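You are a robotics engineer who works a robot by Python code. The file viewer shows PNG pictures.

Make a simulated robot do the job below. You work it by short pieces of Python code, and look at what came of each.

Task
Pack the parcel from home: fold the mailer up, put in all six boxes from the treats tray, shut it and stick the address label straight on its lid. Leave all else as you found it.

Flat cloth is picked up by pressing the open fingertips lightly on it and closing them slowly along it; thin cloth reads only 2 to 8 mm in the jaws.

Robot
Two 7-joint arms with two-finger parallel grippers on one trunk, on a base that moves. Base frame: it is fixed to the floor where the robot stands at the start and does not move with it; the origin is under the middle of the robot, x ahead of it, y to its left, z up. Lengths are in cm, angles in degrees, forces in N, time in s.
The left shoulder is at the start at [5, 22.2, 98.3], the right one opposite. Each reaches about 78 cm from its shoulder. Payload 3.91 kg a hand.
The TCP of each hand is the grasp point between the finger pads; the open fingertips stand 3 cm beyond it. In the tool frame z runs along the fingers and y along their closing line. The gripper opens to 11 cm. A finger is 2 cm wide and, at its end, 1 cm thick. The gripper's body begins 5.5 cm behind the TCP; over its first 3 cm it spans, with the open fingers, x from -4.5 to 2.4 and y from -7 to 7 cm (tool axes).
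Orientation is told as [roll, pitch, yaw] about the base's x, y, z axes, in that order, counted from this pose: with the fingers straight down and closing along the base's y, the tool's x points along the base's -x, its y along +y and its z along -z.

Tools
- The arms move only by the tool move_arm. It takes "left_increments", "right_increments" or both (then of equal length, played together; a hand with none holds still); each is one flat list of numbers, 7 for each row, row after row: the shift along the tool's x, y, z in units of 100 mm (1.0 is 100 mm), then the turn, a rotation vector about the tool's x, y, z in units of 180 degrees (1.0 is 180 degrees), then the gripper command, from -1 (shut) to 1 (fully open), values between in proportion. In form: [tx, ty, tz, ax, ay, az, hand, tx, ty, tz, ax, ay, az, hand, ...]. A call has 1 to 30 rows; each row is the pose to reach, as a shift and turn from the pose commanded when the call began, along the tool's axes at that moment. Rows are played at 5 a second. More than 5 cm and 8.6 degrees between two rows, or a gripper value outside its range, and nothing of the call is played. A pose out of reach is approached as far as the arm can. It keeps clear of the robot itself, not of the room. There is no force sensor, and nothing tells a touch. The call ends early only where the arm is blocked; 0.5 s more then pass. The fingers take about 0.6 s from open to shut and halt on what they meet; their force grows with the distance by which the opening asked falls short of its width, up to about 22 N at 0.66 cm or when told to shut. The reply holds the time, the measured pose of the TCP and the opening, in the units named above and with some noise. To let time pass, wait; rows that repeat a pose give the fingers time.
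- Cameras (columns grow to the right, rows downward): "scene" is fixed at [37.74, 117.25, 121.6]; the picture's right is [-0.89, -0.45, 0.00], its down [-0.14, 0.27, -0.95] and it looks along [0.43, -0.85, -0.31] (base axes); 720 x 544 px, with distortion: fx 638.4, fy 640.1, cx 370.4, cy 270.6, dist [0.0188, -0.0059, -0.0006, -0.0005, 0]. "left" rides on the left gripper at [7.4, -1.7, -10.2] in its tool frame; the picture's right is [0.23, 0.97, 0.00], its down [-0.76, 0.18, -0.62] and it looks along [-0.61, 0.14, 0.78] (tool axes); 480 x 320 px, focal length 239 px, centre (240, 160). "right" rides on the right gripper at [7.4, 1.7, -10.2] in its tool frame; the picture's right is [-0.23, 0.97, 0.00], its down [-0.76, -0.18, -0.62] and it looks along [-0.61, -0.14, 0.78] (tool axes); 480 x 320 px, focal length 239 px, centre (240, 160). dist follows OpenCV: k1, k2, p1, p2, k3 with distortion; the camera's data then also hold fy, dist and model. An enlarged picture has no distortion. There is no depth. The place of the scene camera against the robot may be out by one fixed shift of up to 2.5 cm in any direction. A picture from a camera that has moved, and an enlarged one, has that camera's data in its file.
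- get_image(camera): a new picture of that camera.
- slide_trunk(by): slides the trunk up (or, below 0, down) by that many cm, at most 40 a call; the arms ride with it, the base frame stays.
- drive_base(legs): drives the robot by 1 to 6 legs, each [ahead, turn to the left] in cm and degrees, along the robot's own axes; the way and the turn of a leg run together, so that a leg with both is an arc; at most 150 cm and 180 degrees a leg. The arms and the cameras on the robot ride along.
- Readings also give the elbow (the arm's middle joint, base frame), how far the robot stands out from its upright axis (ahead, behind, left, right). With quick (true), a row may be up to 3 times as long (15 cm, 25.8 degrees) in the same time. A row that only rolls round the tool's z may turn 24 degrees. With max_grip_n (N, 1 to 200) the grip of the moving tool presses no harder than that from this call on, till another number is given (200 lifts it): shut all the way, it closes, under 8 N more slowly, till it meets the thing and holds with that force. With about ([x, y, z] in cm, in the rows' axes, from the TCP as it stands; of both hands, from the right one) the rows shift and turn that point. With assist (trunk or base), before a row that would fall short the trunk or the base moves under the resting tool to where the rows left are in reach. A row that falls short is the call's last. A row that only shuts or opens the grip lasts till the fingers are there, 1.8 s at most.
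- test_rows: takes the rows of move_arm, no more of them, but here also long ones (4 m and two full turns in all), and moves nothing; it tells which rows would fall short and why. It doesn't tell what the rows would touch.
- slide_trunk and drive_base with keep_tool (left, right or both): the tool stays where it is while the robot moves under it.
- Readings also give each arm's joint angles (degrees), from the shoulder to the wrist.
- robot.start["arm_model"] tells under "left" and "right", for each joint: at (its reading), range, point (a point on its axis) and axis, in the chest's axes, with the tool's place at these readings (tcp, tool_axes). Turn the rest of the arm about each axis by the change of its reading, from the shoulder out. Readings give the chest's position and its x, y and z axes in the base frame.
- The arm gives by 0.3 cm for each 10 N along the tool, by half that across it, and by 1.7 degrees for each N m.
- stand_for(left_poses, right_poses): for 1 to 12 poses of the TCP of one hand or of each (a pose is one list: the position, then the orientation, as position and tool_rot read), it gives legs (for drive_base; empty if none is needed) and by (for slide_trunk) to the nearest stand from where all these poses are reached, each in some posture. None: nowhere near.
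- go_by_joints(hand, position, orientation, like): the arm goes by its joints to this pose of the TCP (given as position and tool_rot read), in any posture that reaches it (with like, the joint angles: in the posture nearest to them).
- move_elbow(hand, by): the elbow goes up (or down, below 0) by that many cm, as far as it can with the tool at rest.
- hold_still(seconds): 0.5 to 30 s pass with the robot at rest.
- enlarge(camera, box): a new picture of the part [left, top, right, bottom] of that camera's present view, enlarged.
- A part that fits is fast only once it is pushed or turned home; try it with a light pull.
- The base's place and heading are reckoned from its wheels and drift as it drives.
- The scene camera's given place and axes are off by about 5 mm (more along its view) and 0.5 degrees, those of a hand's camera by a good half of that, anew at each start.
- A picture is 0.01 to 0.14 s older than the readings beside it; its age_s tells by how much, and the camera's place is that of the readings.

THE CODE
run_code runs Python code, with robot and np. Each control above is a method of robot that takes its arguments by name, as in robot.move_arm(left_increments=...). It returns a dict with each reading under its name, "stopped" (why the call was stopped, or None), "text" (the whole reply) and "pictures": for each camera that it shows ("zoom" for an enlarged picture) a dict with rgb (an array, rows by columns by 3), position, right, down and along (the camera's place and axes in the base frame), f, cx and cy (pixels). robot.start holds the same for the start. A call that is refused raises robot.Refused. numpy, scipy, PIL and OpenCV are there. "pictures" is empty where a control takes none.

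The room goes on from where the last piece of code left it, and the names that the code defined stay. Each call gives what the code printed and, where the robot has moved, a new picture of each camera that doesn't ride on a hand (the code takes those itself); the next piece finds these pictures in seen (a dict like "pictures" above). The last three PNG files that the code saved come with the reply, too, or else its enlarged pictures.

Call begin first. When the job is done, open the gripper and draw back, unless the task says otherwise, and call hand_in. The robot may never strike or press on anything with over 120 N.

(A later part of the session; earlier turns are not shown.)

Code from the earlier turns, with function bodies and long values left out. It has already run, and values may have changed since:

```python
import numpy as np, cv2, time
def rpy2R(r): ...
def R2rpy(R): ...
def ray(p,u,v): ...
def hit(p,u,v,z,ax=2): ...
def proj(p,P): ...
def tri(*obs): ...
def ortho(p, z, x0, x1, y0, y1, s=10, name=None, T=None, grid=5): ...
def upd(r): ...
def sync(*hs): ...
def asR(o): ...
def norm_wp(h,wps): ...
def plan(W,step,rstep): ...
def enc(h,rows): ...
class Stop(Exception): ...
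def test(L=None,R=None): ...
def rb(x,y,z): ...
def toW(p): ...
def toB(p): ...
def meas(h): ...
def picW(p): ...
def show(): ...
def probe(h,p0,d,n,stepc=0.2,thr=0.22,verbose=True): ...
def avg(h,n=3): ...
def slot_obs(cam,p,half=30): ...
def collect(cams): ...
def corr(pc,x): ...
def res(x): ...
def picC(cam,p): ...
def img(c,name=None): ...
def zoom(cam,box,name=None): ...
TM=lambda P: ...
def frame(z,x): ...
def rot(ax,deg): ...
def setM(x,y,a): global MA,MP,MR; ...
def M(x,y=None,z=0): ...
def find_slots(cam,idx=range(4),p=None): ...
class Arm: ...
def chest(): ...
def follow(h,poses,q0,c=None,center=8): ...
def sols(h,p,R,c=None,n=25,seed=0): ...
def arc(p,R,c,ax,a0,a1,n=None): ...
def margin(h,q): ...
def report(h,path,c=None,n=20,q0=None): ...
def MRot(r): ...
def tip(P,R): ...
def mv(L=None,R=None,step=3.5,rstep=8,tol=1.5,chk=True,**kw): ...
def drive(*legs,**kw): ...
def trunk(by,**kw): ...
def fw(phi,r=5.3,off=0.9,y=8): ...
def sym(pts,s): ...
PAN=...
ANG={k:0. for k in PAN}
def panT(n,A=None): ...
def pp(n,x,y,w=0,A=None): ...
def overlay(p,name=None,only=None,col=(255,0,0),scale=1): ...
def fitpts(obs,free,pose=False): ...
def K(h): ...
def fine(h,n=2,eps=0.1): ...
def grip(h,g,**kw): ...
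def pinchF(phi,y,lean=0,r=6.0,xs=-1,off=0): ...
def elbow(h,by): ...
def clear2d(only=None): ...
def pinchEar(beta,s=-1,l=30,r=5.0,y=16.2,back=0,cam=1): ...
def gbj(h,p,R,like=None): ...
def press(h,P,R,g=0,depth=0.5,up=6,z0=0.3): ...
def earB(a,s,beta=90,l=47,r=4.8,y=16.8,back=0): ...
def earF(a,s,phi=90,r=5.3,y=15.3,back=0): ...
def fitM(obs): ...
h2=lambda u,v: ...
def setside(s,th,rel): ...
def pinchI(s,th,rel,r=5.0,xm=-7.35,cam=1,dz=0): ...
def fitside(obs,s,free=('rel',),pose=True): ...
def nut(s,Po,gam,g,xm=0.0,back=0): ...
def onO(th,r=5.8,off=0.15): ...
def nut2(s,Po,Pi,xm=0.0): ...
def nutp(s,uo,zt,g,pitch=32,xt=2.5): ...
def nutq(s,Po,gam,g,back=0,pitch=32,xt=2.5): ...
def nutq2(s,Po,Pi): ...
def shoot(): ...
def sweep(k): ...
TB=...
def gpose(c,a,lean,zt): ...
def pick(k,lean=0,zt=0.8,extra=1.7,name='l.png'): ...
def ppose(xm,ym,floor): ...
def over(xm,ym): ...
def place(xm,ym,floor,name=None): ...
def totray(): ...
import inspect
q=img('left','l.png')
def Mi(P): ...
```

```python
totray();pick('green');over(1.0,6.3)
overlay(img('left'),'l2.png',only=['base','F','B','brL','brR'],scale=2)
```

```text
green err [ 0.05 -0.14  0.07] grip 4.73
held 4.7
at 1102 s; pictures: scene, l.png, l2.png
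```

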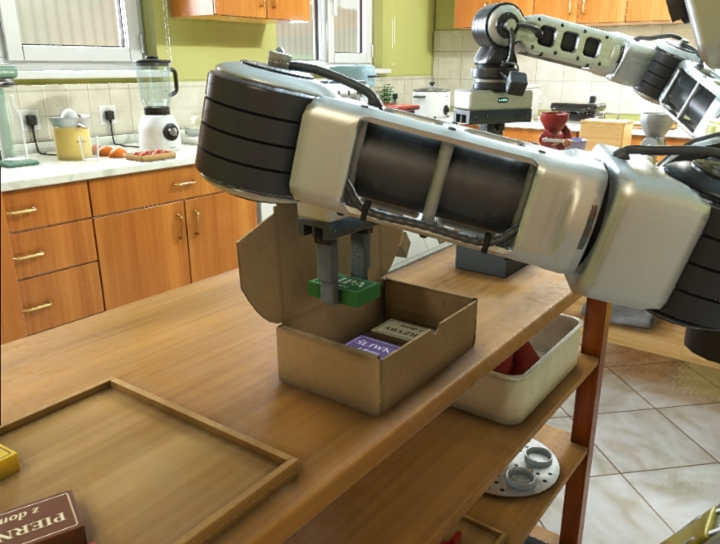

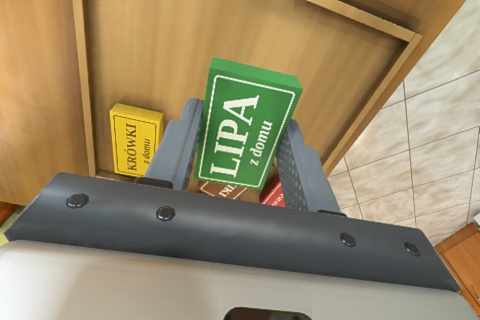

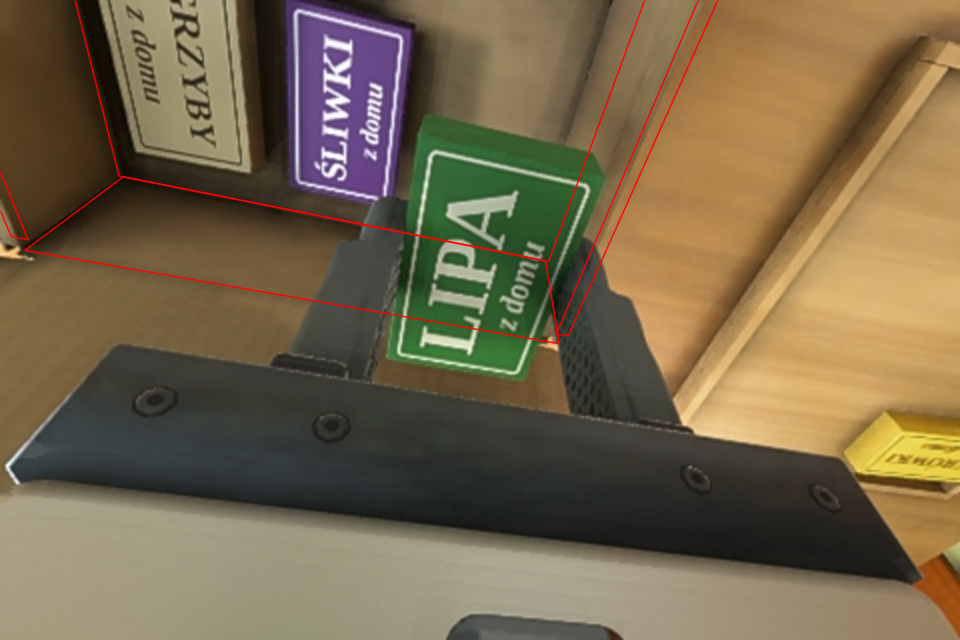

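```python
place(1.0,6.3,0.27,'l1.png')
totray();pick('brown');over(1.0,-0.1)
overlay(img('left'),'l2.png',only=['base','F','B','brL','brR'],scale=2)
```

```text
placed green err [-0.02  0.15 -0.16] 5.39
brown err [-0.    0.03  0.06] grip 5.52
held 5.54
at 1124 s; pictures: scene, l1.png, l.png, l2.png
```

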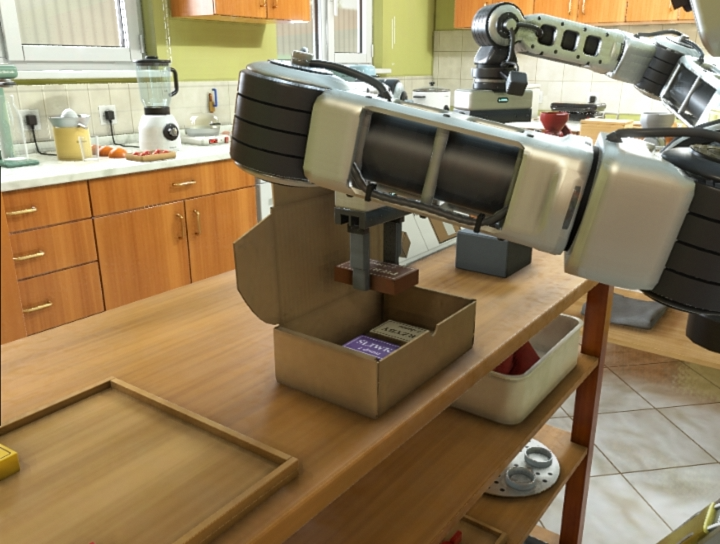

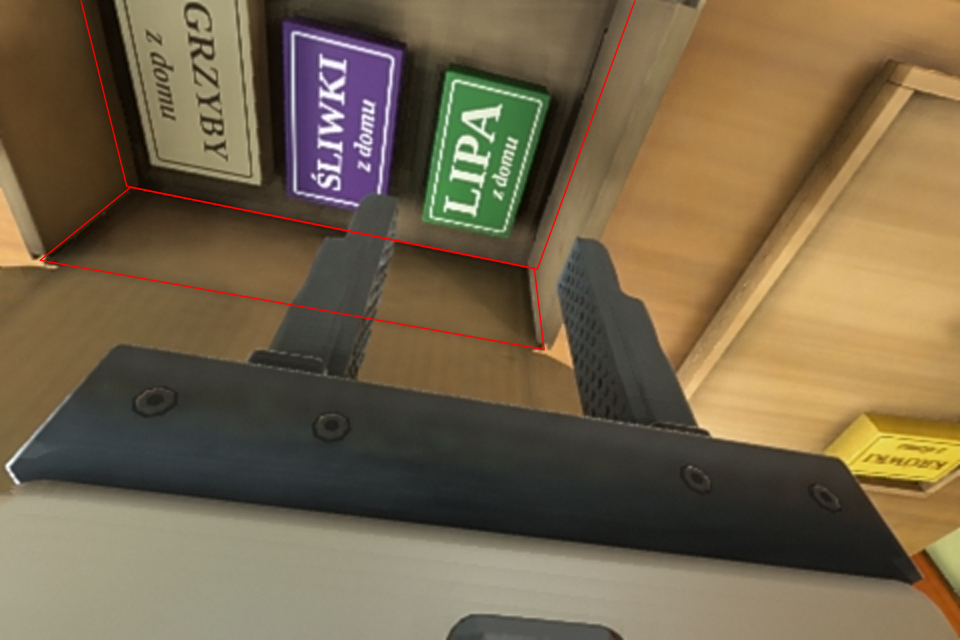

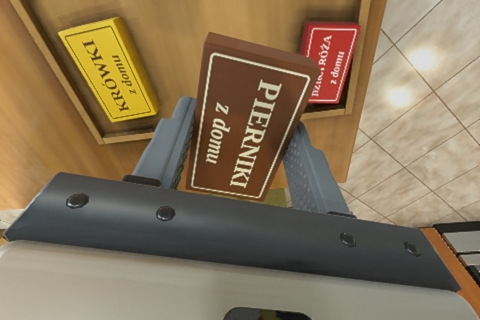

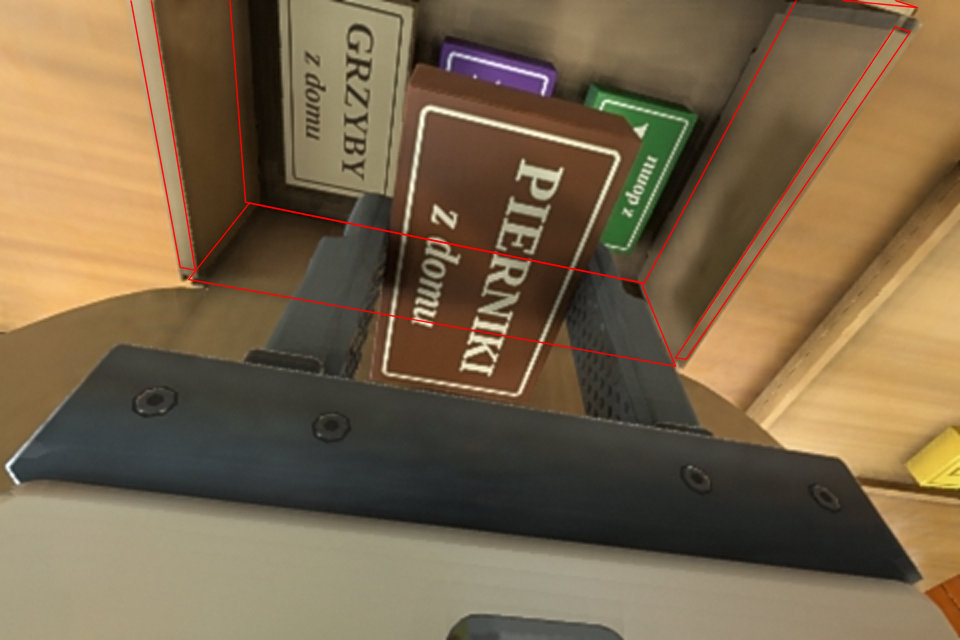

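```python
setM(10.45,6.1,0)
place(1.0,-0.1,2.27,'l1.png')
totray();pick('red',zt=1.7,extra=1.3);over(1.0,-6.6)
overlay(img('left'),'l2.png',only=['base','F','B','brL','brR'],scale=2)
```

```text
placed brown err [-0.22 -0.15 -0.2 ] 6.09
red err [-0.18  0.04  0.04] grip 4.58
held 4.52
at 1146 s; pictures: scene, l1.png, l.png, l2.png
```

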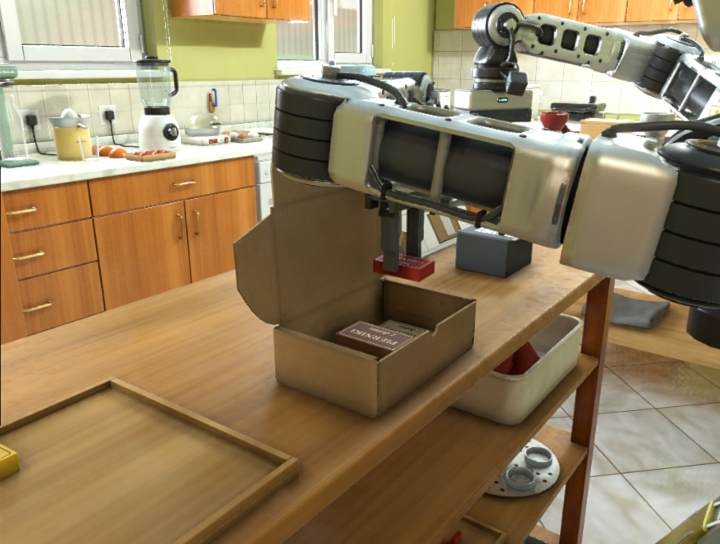

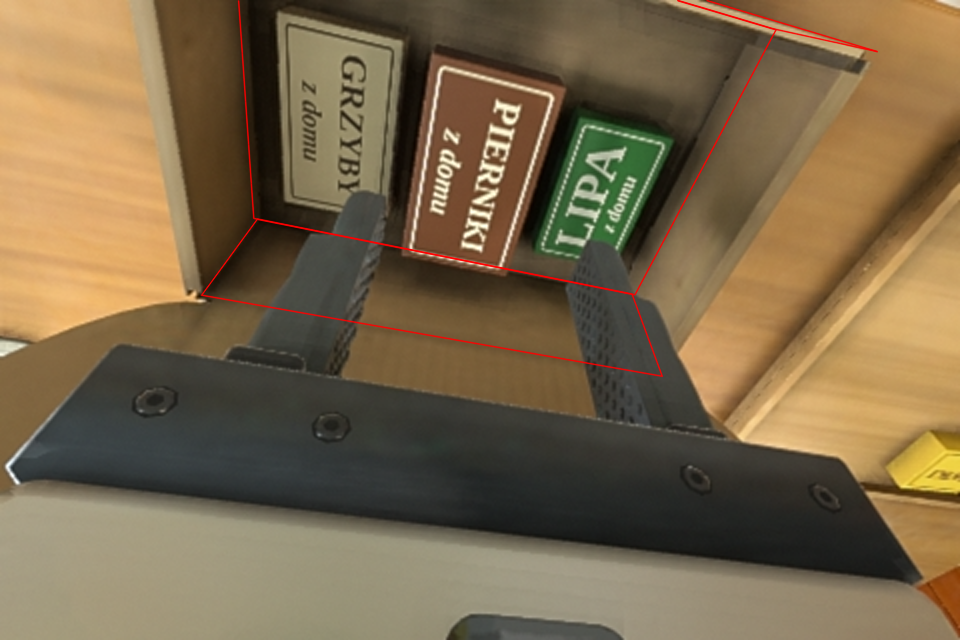

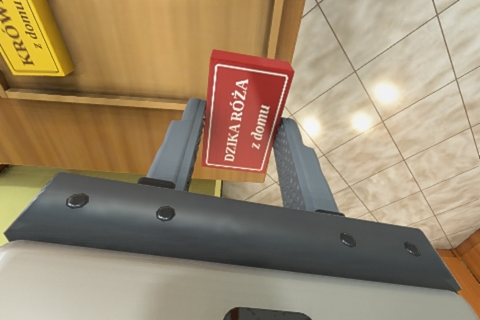

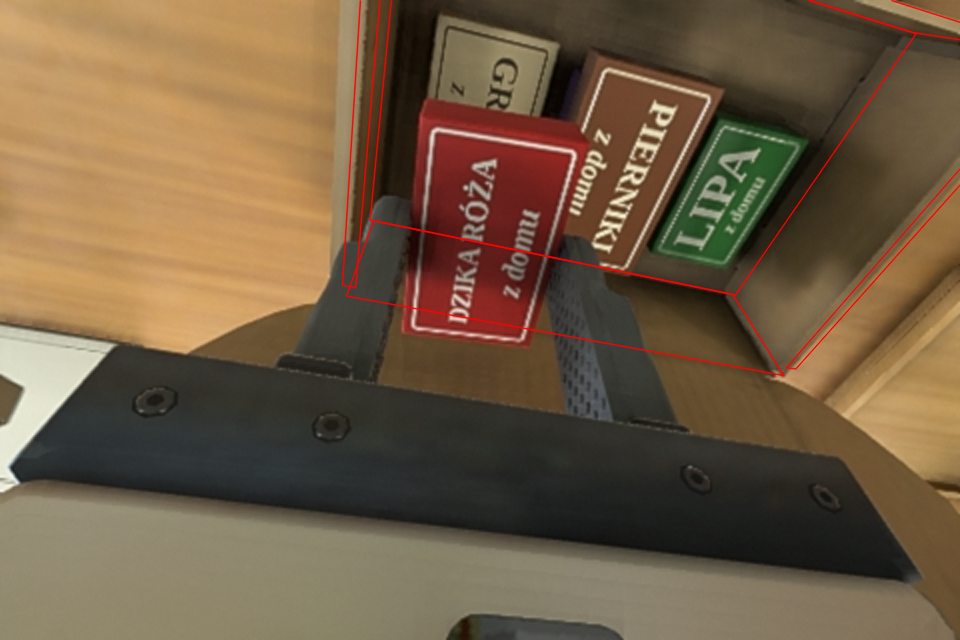

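```python
place(1.0,-6.7,2.12,'l1.png')
totray()
for lean in (0,10,15,20,25,30):
    c,a,w,top=TB['yellow'];p_,R_=gpose(c,a,lean,0.8)
    try:
        print(lean);test(L=[(p_+[0,0,9],R_),(p_,)])
    except Exception as e: print(e)
```

```text
placed red err [ 0.12  0.26 -0.01] 5.08
0
10
15
20
25
30
at 1156 s; pictures: scene, l1.png
```

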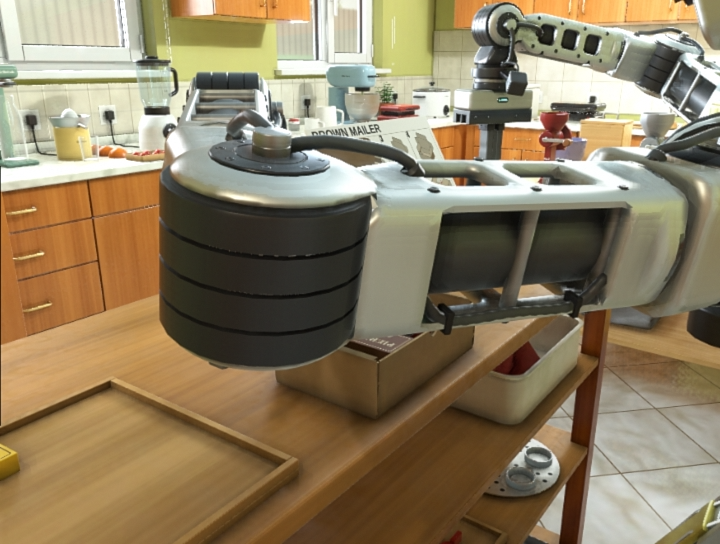

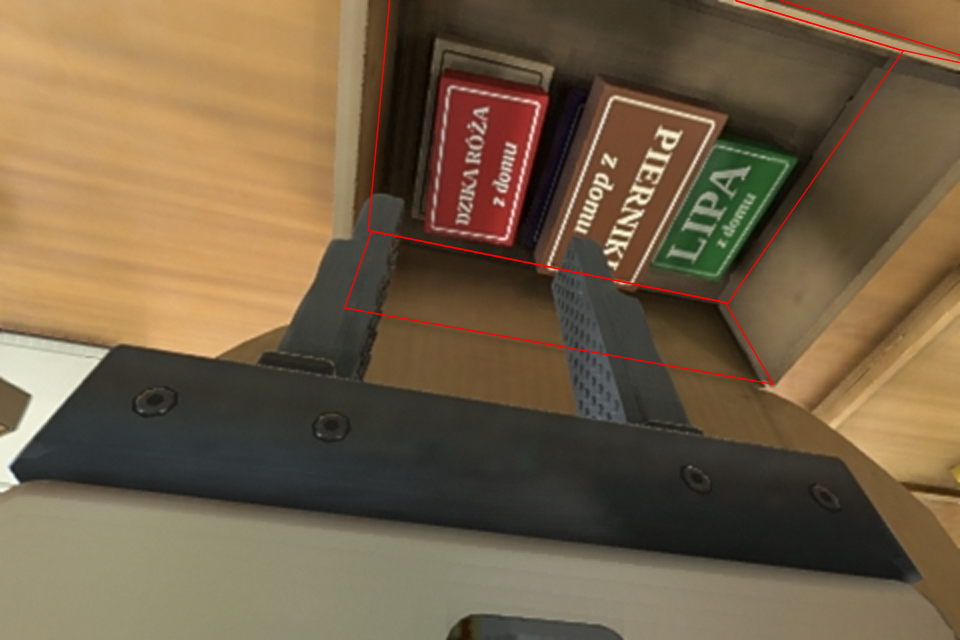

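```python
for lean in (0,10,15,20,25,30):
    c,a,w,top=TB['yellow'];p_,R_=gpose(c,a,lean,0.8)
    print(lean,test(L=[(p_+[0,0,9],R_),(p_,)]))
```

```text
0 left hand would fall short: row 1, 2 (row 1: joint 4 at its end (1 is at the shoulder); short by 1.7 cm and 6.0 degrees; no clear posture reaches the last pose from here; it does with the base 10.0 cm ahead and 0.0 to the left; it does with the tool turned by [-3.0, -30.0, 0.0] degrees about the base axes; with assist the robot looks for a place from which the rows are in reach)
10 left hand would fall short: row 2 (row 2: the arm is stretched; short by 5.6 cm and 0.0 degrees; no clear posture reaches the last pose from here; it does with the base 10.0 cm ahead and 0.0 to the left; it does with the tool turned by [-3.0, -29.0, -5.0] degrees about the base axes; with assist the robot looks for a place from which the rows are in reach)
15 every row is in reach
20 every row is in reach
25 every row is in reach
30 every row is in reach
at 1156 s; pictures: scene
```

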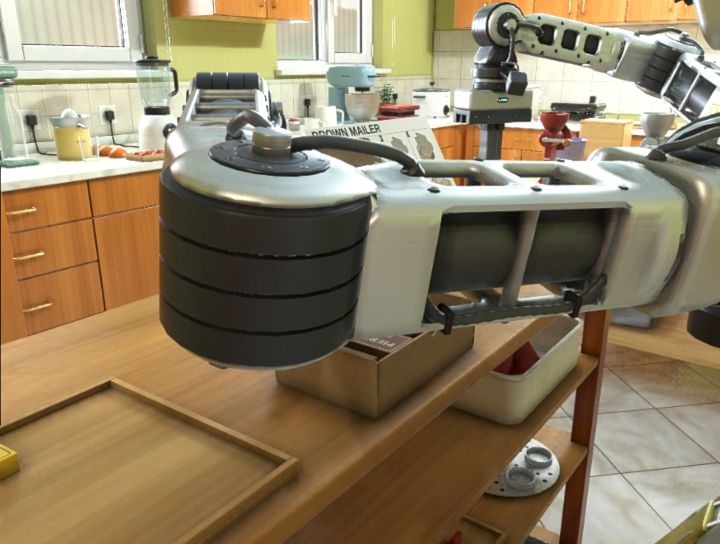

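```python
pick('yellow',lean=22,zt=0.9);over(1.0,6.5)
q=img('left');overlay(q,'l2.png',only=['base','F','B','brL','brR'],scale=2)
z=zoom('scene',[260,230,490,420],'z.png')
```

```text
yellow err [ 0.   -0.09  0.03] grip 5.16
held 5.16
at 1169 s; pictures: scene, l.png, l2.png, z.png
```

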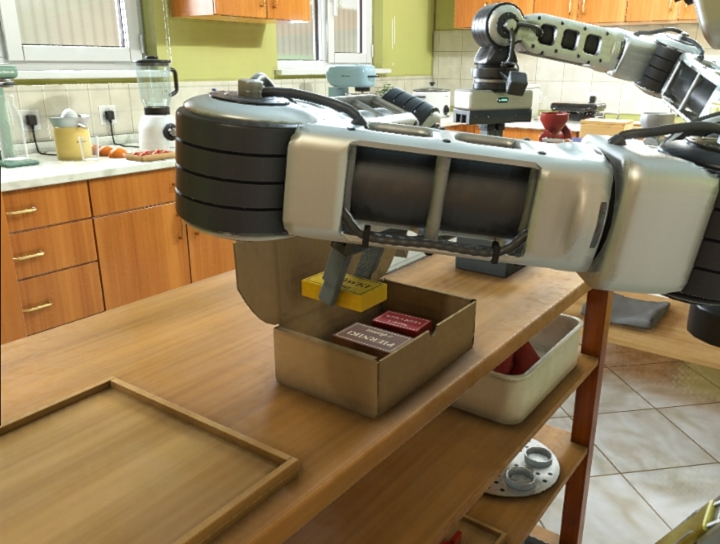

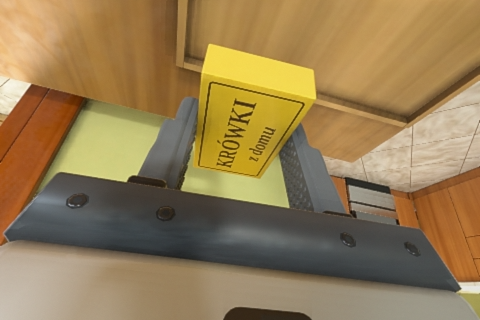

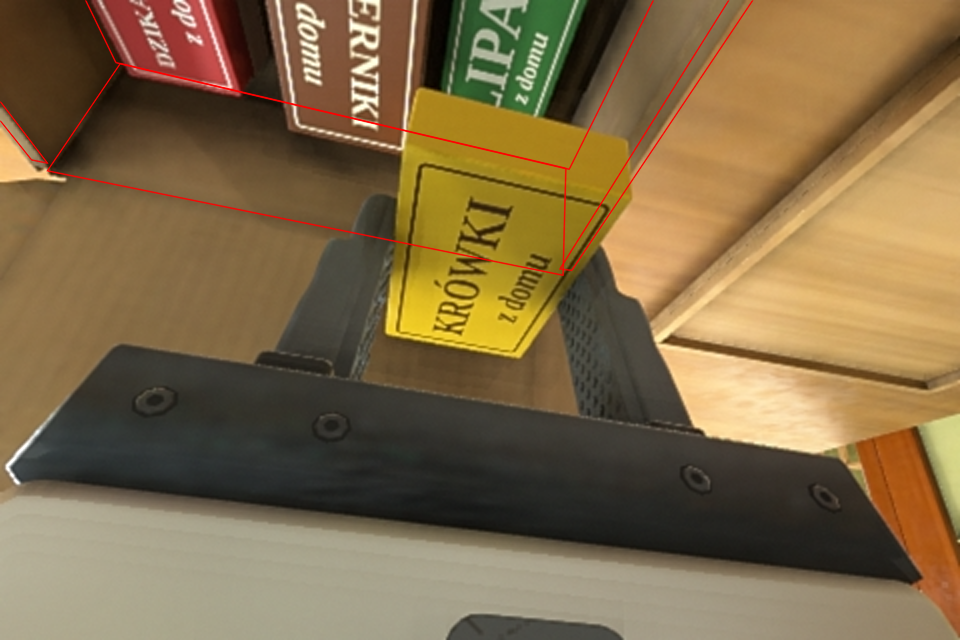

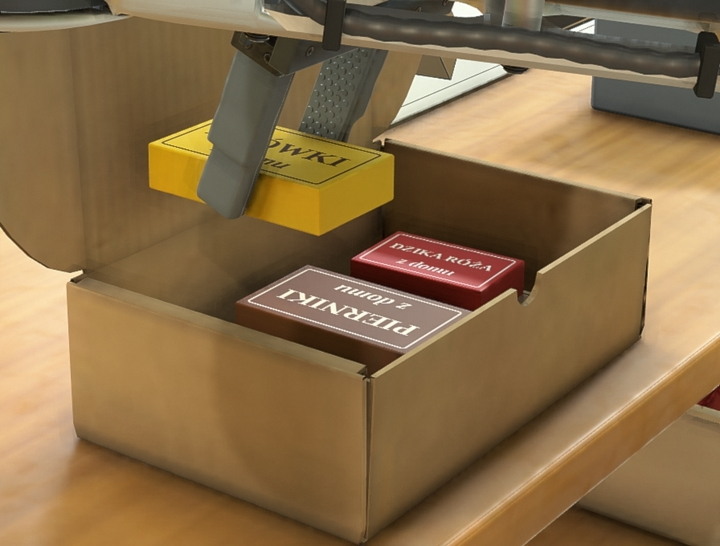

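```python
for nm,u,v,z_ in [('br l',432,2,4.57),('br l2',416,90,4.57),('br r',287,128,4.57),('gr r',455,2,1.97),('gr l',588,2,1.97),('gr l',550,115,1.97),('wall bot',612,38,0.27),('wall bot b',573,120,0.27),('wall top',735,2,7.4),('wall top b',630,140,7.4)]:
    print(nm,Mi(hit(q,u/2-.25,v/2-.25,z_)).round(2))
for nm,u,v,z_ in [('br bl',236,303,4.57),('br br',306,264,4.57),('top bl',67,283,7.4),('top fl',362,380,7.4)]:
    print(nm,Mi(hit(z,u,v,z_)).round(2))
```

```text
br l [-1.66  3.53  4.57]
br l2 [1.67 3.31 4.57]
br r [ 5.02 -1.98  4.57]
gr r [-0.47  4.18  1.97]
gr l [-1.72  8.96  1.97]
gr l [3.2  9.21 1.97]
wall bot [ 0.14 10.87  0.27]
wall bot b [ 4.39 10.8   0.27]
wall top [-5.2  11.38  7.4 ]
wall top b [-0.55 10.86  7.4 ]
br bl [4.57 4.52 4.57]
br br [ 4.81 -0.99  4.57]
top bl [ 7.5 12.1  7.4]
top fl [-7.91 12.24  7.4 ]
at 1169 s; pictures: none, as the robot has not moved
```

```python
mv(L=[([6,32,16],)])
R0=rpy2R([0,0,0])
mv(R=[(M(-1,-10,19),R0,0),(M(0.3,5.6,15),),(M(0.3,5.6,9),)]);fine('right',1)
mv(R=[(M(0.3,5.6,6.0),)],step=1.5);fine('right',1)
mv(R=[(M(0.3,3.45,6.0),)],step=0.5);print(meas('right')[0]-M(0,0,0))
mv(R=[(M(0.3,4.5,6.0),),(M(-1,3,15),)],step=2)
q=img('right');overlay(q,'r.png',only=['base','F','B','brL','brR'],scale=2)
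```

```text
[0.34 3.14 6.21]
at 1179 s; pictures: scene, r.png
```

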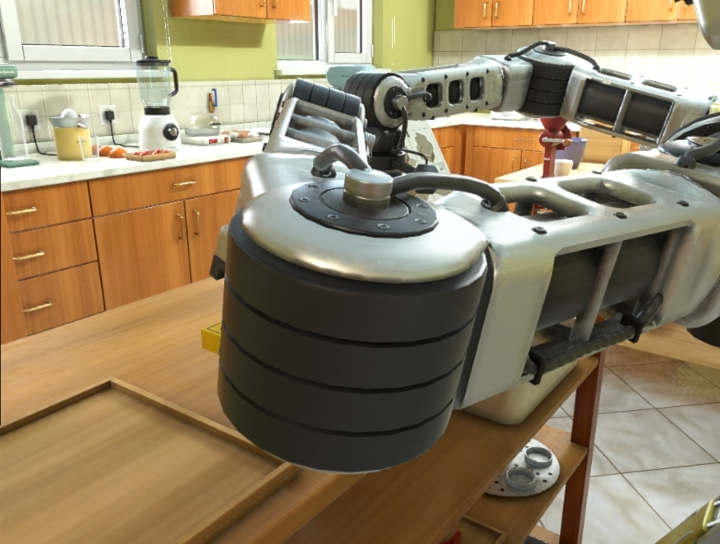

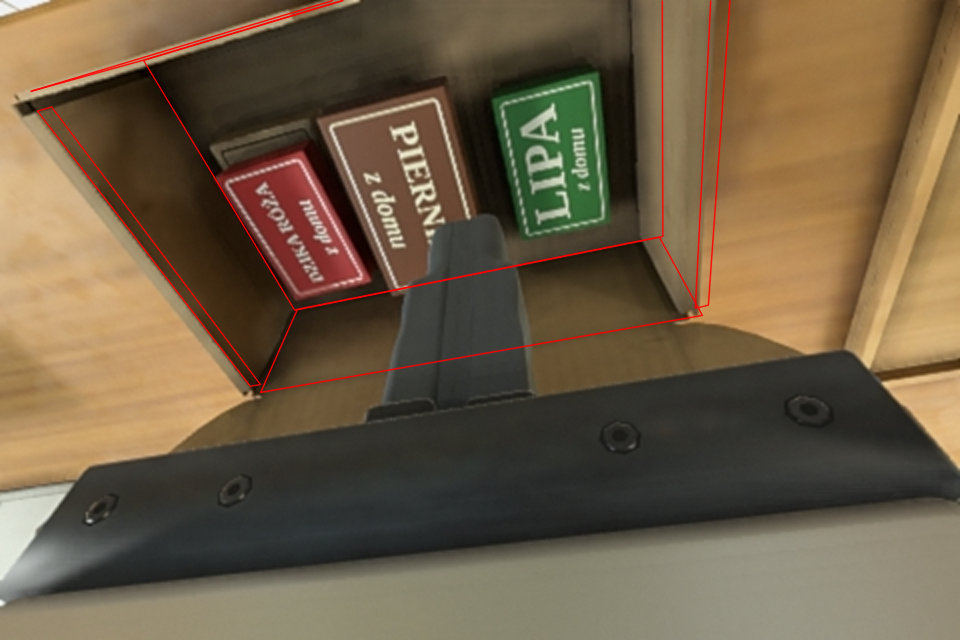

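```python
print([Mi(hit(q,u/2-.25,v/2-.25,z_)).round(2) for u,v,z_ in [(444,85,4.57),(472,210,4.57),(632,50,.27),(638,200,.27)]])
mv(R=[(M(-1,-10,19),),([6,-24,24],[0,0,-30])])
over(1.0,6.4)
place(1.0,6.4,1.97,'l1.png')
mv(L=[([0,16,25],[0,0,0])])
q=img('left');overlay(q,'l2.png',only=['base','F','B','brL','brR'],scale=2)
```

```text
[array([-4.11,  2.15,  4.57]), array([1.33, 1.93, 4.57]), array([-2.69, 10.42,  0.27]), array([ 4.85, 10.45,  0.27])]
placed yellow err [-0.12  0.01 -0.05] 5.73
at 1193 s; pictures: scene, l1.png, l2.png
```

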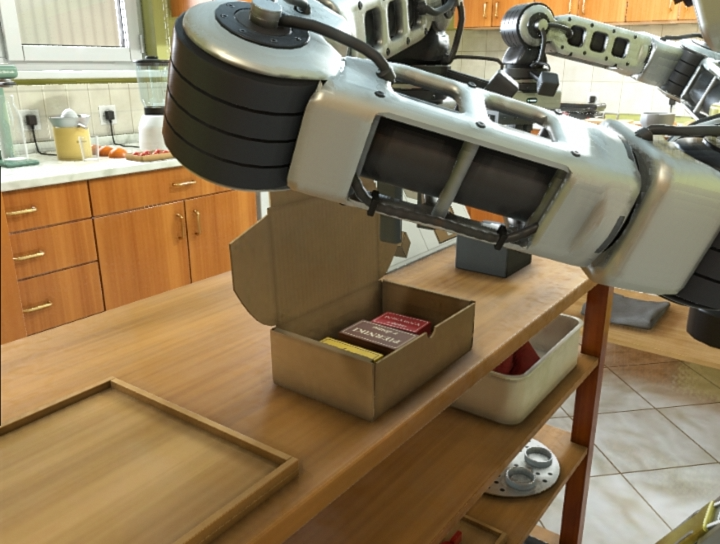

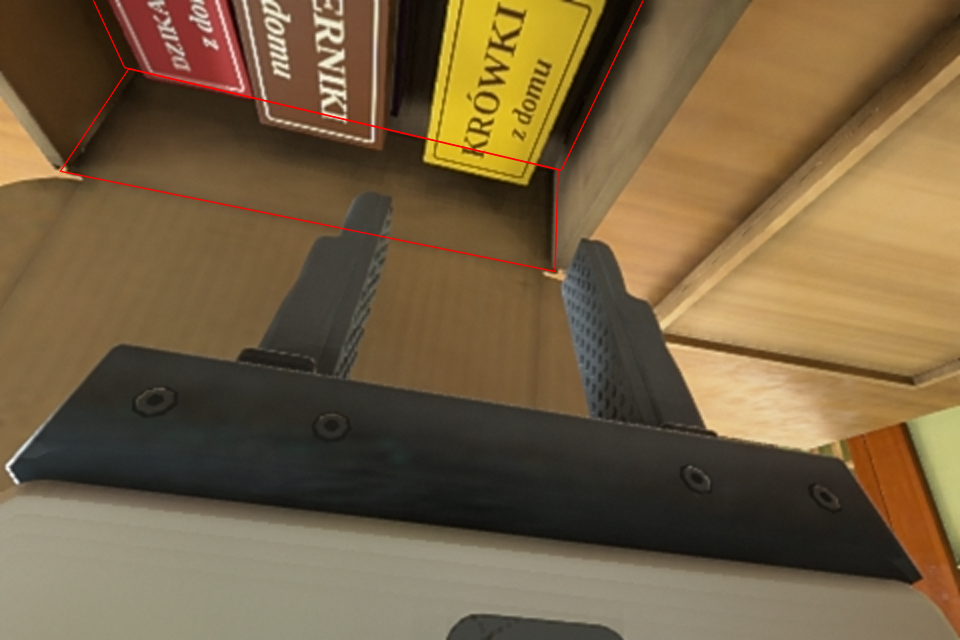

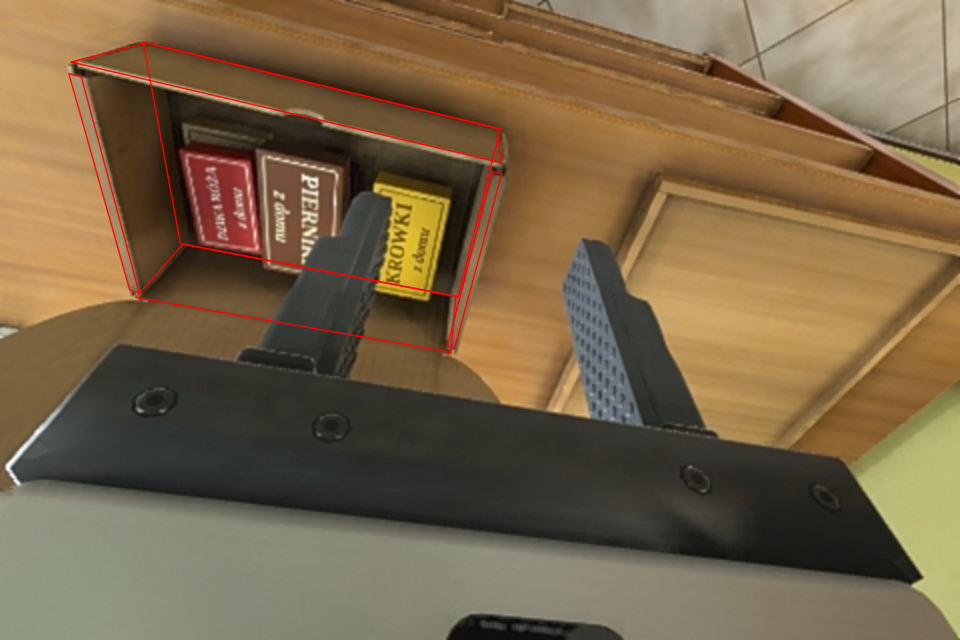

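```python
mv(L=[([-8,20,36],)],max_grip_n=200)
p=img('scene');overlay(p,'s.png',scale=2)
z1=zoom('scene',[340,110,490,280],'z1.png')
z2=zoom('scene',[440,200,550,285],'z2.png')
print({k:PAN[k] for k in ('B','lid','T','DL','DR','F')});print(ANG)
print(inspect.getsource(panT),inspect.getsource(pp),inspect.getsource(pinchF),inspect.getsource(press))
```

```text
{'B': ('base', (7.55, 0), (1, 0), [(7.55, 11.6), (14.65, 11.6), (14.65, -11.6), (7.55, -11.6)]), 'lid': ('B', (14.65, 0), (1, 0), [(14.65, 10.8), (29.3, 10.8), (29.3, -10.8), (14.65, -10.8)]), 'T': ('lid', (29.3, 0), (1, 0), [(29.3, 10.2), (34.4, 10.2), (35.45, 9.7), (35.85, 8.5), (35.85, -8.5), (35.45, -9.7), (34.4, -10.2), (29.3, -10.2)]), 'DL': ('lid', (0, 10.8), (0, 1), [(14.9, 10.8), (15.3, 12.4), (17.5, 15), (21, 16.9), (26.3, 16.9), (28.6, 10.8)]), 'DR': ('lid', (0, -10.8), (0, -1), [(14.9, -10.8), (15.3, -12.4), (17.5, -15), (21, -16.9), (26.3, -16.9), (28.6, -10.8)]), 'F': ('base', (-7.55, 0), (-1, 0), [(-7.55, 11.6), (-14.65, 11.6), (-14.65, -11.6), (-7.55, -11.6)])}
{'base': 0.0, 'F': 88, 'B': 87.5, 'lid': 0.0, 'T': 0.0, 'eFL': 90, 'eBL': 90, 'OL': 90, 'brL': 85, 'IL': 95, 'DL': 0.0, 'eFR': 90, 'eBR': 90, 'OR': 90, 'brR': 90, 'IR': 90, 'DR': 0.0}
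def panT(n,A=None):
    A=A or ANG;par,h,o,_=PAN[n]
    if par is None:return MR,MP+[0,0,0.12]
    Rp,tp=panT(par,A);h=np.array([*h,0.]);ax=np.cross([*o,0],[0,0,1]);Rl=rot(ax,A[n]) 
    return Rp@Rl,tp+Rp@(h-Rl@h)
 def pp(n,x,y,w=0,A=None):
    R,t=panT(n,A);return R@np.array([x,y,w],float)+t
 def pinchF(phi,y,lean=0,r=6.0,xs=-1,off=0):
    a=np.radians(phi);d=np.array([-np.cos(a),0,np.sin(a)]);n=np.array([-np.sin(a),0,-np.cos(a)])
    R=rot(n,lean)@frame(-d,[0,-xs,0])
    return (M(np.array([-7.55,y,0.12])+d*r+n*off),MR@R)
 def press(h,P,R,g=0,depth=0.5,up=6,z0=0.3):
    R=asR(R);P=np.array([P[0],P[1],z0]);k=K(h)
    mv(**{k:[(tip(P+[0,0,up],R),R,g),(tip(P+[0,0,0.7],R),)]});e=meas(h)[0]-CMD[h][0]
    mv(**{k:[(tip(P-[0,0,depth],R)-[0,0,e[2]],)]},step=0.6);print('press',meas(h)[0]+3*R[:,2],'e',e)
at 1194 s; pictures: scene, s.png, z1.png, z2.png
```

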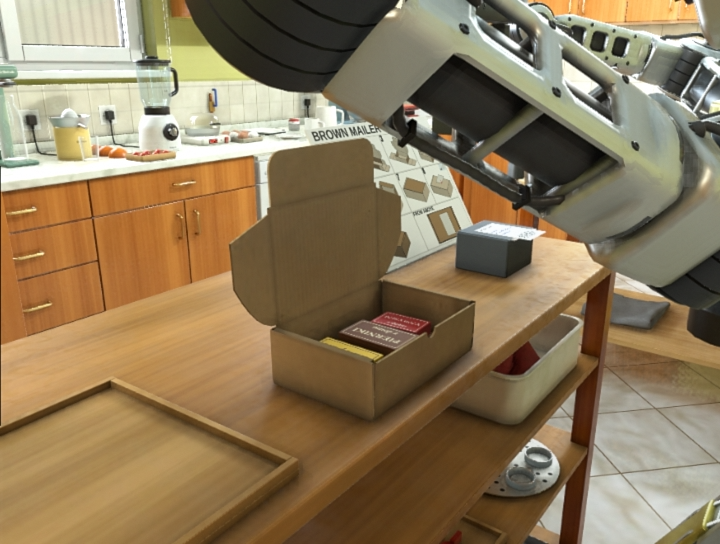

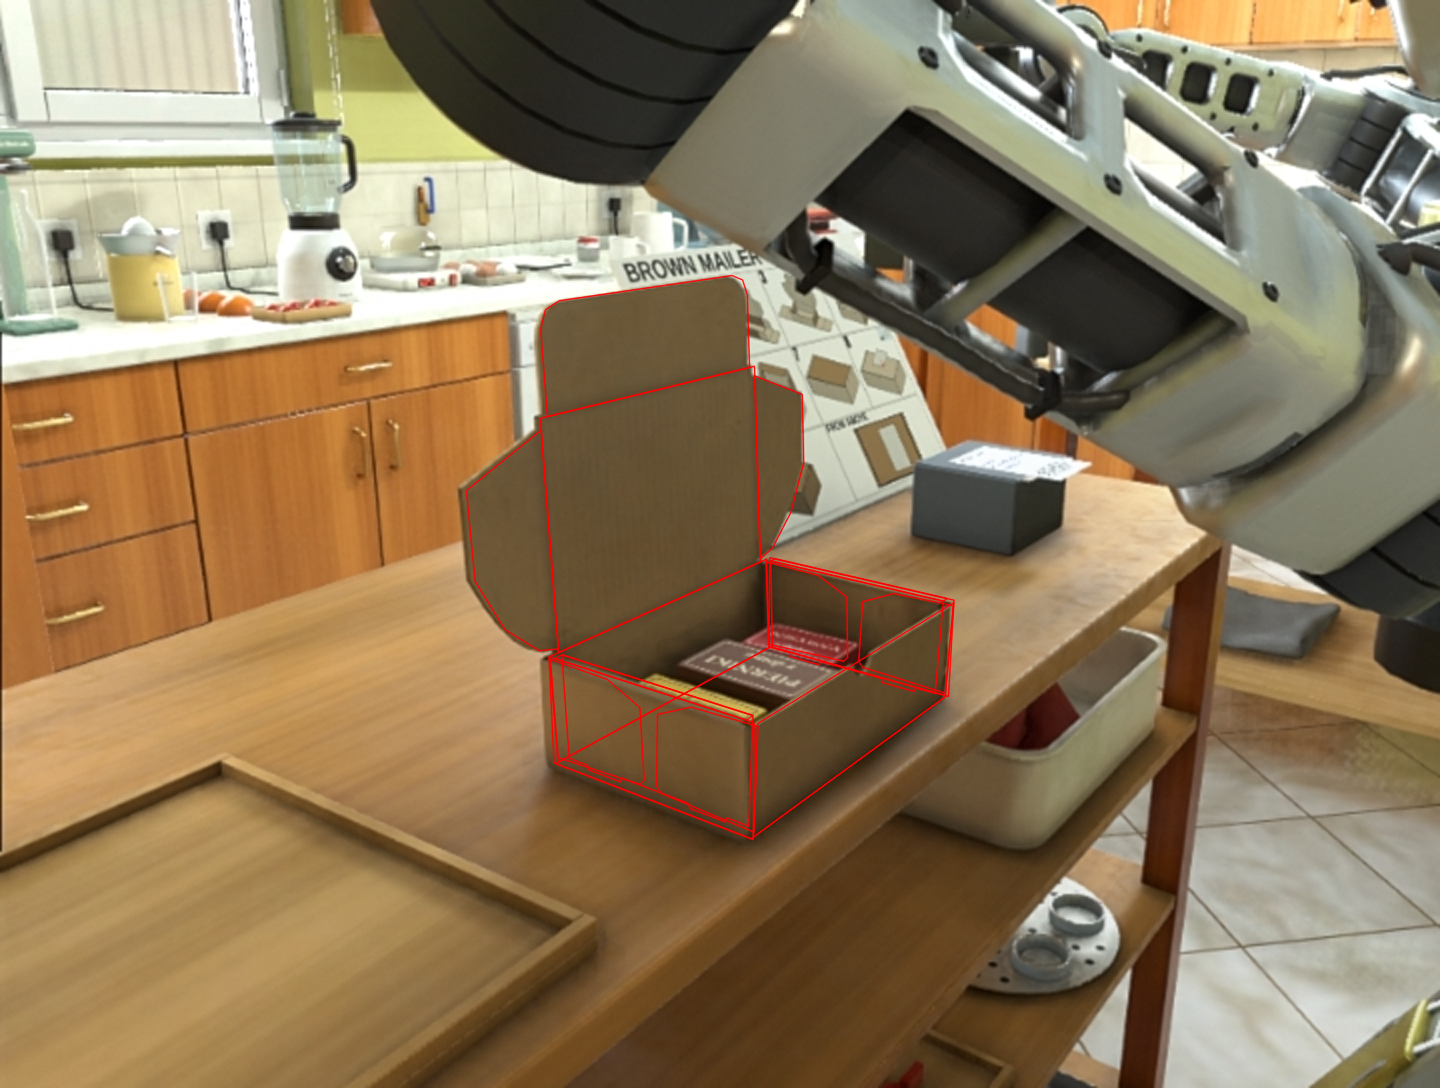

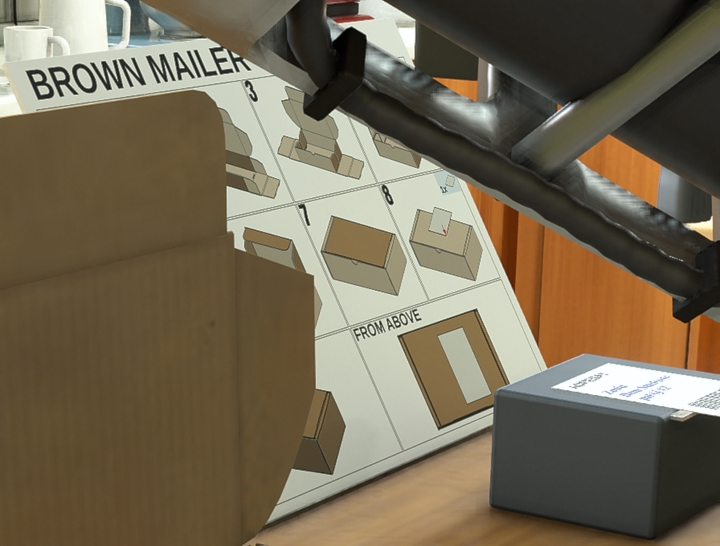

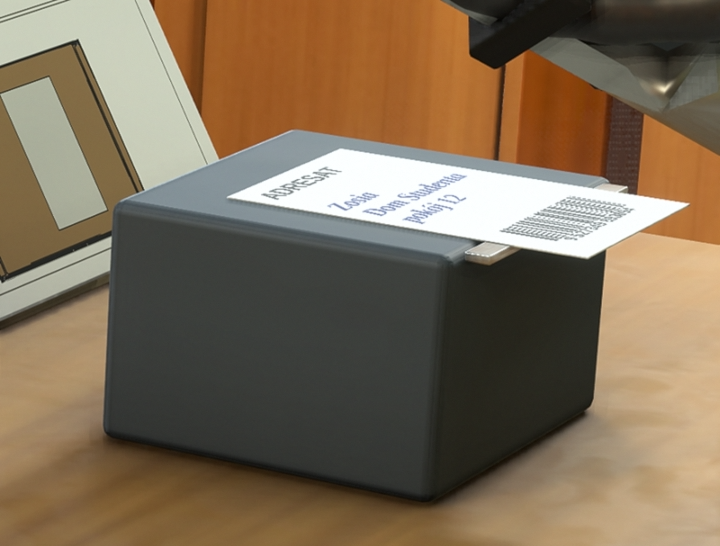

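```python
z=zoom('scene',[200,125,500,425],'z.png');overlay(z,'z1.png',only=['base','F','B','lid','T','DL','DR','OL'],scale=2)
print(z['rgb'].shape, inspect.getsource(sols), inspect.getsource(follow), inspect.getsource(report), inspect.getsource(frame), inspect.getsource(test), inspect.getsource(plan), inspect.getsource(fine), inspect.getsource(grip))
```

```text
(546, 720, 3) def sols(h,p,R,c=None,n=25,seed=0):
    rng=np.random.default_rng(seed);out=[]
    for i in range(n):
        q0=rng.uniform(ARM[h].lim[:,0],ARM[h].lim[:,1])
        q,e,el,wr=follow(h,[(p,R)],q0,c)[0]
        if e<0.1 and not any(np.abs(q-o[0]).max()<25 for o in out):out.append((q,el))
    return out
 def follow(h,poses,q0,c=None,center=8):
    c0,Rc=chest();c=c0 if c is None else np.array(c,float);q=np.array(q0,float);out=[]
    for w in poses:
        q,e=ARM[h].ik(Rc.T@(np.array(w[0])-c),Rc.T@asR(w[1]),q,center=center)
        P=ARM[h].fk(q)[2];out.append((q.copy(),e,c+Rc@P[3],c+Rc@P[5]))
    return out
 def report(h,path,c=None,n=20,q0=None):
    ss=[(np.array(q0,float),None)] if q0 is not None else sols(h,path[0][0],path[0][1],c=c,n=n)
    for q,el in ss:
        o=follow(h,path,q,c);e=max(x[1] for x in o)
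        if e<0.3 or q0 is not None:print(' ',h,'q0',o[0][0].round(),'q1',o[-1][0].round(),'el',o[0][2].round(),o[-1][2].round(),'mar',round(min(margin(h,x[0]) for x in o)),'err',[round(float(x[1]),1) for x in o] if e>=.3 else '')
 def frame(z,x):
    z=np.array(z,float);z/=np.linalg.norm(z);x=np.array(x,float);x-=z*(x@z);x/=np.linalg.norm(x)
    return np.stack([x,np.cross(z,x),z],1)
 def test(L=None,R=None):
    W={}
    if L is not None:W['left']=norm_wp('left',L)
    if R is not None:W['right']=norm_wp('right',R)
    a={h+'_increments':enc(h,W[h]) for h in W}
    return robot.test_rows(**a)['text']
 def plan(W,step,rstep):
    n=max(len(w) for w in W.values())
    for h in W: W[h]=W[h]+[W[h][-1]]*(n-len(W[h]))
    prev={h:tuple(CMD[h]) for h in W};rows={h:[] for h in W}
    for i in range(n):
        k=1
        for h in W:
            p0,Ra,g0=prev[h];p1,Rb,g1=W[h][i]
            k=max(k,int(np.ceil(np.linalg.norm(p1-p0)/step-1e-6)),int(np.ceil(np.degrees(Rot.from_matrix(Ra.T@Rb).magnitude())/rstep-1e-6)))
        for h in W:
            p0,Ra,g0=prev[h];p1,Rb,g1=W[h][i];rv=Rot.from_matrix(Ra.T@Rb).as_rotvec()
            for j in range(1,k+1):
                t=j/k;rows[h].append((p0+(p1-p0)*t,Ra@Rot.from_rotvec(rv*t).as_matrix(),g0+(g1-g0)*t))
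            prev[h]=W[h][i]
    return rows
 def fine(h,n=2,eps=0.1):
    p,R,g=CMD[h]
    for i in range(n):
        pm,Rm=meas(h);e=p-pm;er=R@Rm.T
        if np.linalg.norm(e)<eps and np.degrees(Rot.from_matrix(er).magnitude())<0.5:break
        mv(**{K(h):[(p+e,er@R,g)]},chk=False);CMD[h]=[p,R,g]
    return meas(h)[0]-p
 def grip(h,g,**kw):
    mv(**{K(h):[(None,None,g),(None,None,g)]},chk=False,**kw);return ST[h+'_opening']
at 1194 s; pictures: z.png, z1.png
```

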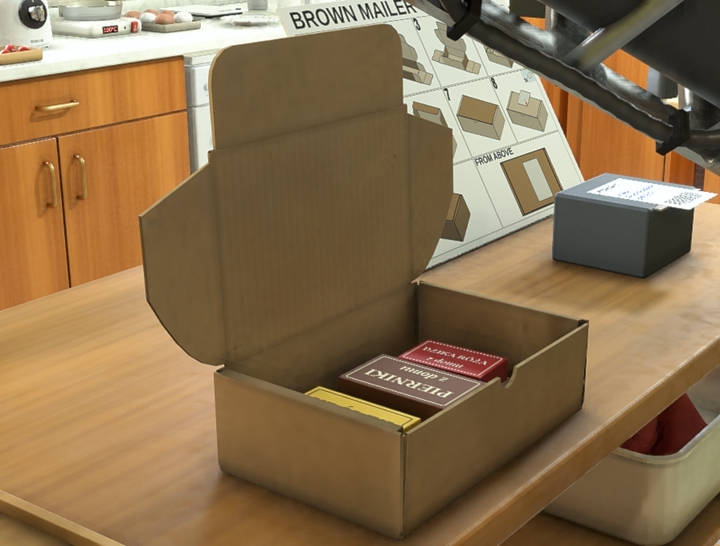

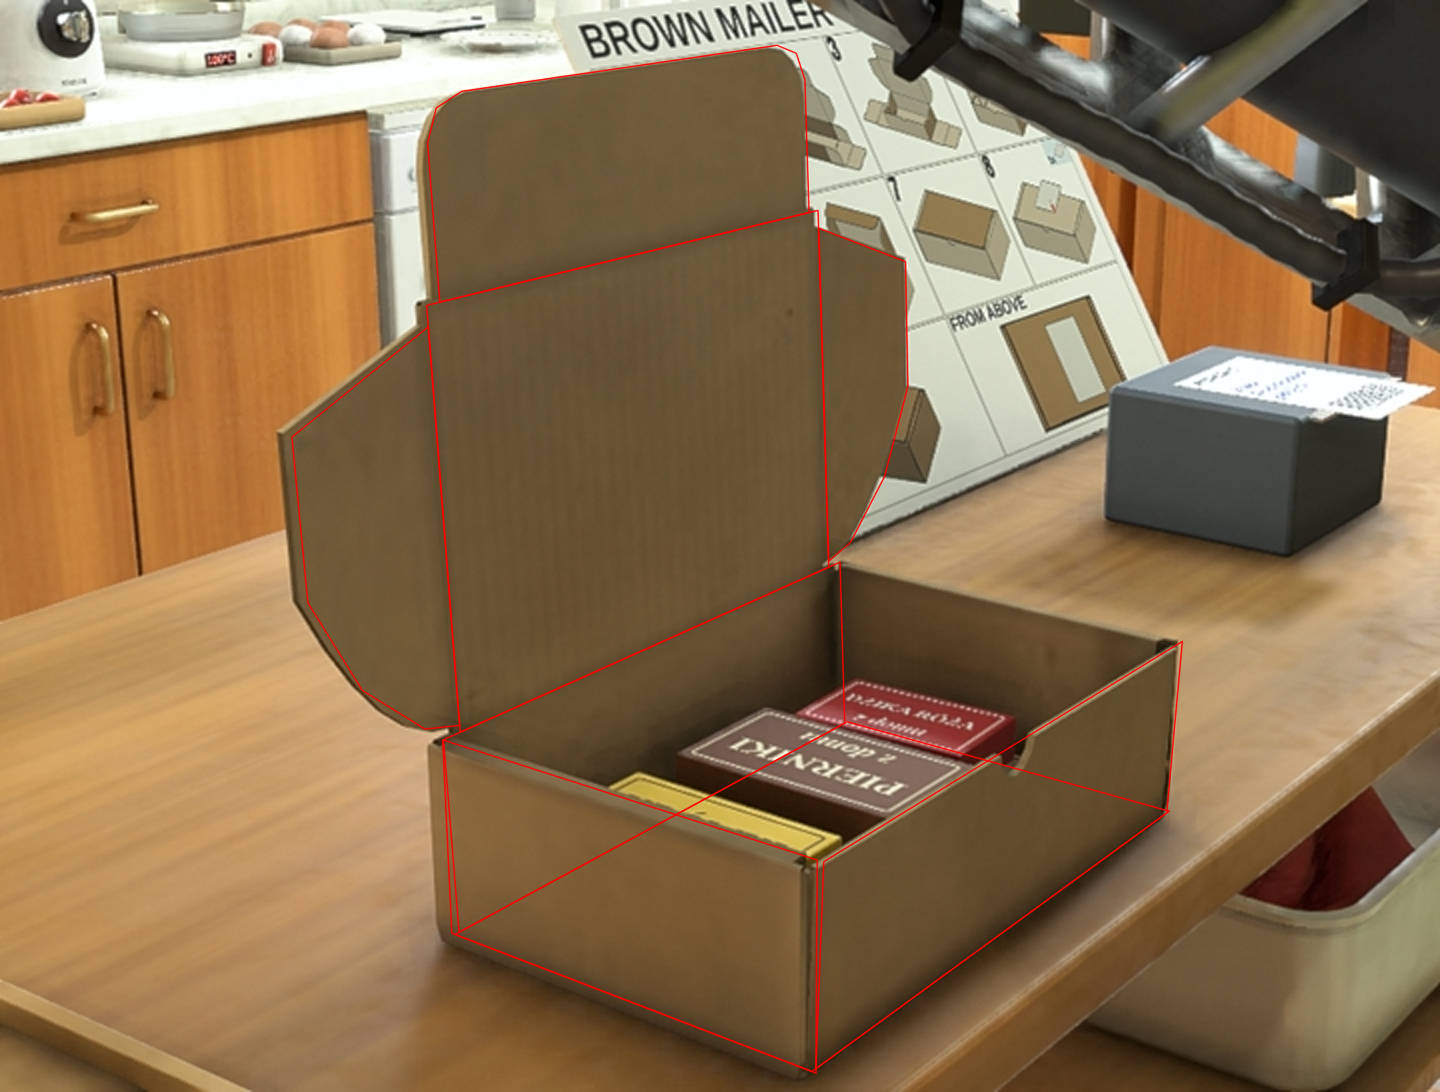

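```python
U=lambda u,v:np.array([u/2-.25,v/2-.25])
obs=[(z,'DL',26.3,16.9,U(283,432)),(z,'DL',21,16.9,U(297,600)),(z,'lid',29.3,10.8,U(421,303)),(z,'lid',29.3,-10.8,U(813,209)),(z,'DR',26.3,-16.9,U(904,262)),(z,'F',-14.65,11.6,U(816,866)),(z,'F',-14.65,-11.6,U(1176,643)),(z,'base',-7.55,11.8,U(810,1075)),(z,'base',-7.55,-11.8,U(1168,812))]
fitpts(obs,['B','F'],pose=True)
def pinchD(sd,a,tilt=25,fx=25.3,w=4.3,back=0):
    n='DL' if sd>0 else 'DR';A=dict(ANG);A[n]=a;Rp,t=panT(n,A)
    T=np.radians(tilt);zt=Rp@[-np.cos(T),-sd*np.sin(T),0];xt=Rp@[0,sd,0]
    R=frame(zt,xt);return Rp@[fx,sd*(10.8+w),0]+t-back*zt,R
for sd,h in((1,'left'),(-1,'right')):
    for tilt in (15,30,45):
        path=[pinchD(sd,0,tilt,back=6)]+[pinchD(sd,a,tilt) for a in (0,30,60,90,118)]+[pinchD(sd,90,tilt,back=6)]
        print(h,tilt,path[1][0].round(1),test(**{K(h):path}))
```

```text
{'B': np.float64(86.9), 'F': np.float64(89.2)} [10.4   6.25  0.  ] -0.32 res px 2.2
left 15 [19.  21.3 17.8] left hand would fall short: row 1, 2, 3, 4 (row 1: joint 6, 7 at its end (1 is at the shoulder); short by 12.0 cm and 36.0 degrees; another posture of the arm reaches the last pose; with assist the robot looks for a place from which the rows are in reach)
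left 30 [19.  21.3 17.8] left hand would fall short: row 1, 2, 3, 4 (row 1: joint 6, 7 at its end (1 is at the shoulder); short by 12.4 cm and 38.0 degrees; another posture of the arm reaches the last pose; with assist the robot looks for a place from which the rows are in reach)
left 45 [19.  21.3 17.8] left hand would fall short: row 1, 2, 3, 4 (row 1: joint 6, 7 at its end (1 is at the shoulder); short by 12.8 cm and 40.0 degrees; another posture of the arm reaches the last pose; with assist the robot looks for a place from which the rows are in reach)
right 15 [18.8 -8.9 17.8] right hand would fall short: row 1, 2, 3 (row 1: joint 7 at its end (1 is at the shoulder); short by 6.5 cm and 42.0 degrees; another posture of the arm reaches the last pose; with assist the robot looks for a place from which the rows are in reach)
right 30 [18.8 -8.9 17.8] right hand would fall short: row 1, 2, 3 (row 1: joint 7 at its end (1 is at the shoulder); short by 6.4 cm and 43.0 degrees; another posture of the arm reaches the last pose; with assist the robot looks for a place from which the rows are in reach)
right 45 [18.8 -8.9 17.8] right hand would fall short: row 1, 2, 3 (row 1: joint 7 at its end (1 is at the shoulder); short by 6.3 cm and 46.0 degrees; another posture of the arm reaches the last pose; with assist the robot looks for a place from which the rows are in reach)
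at 1194 s; pictures: scene
```

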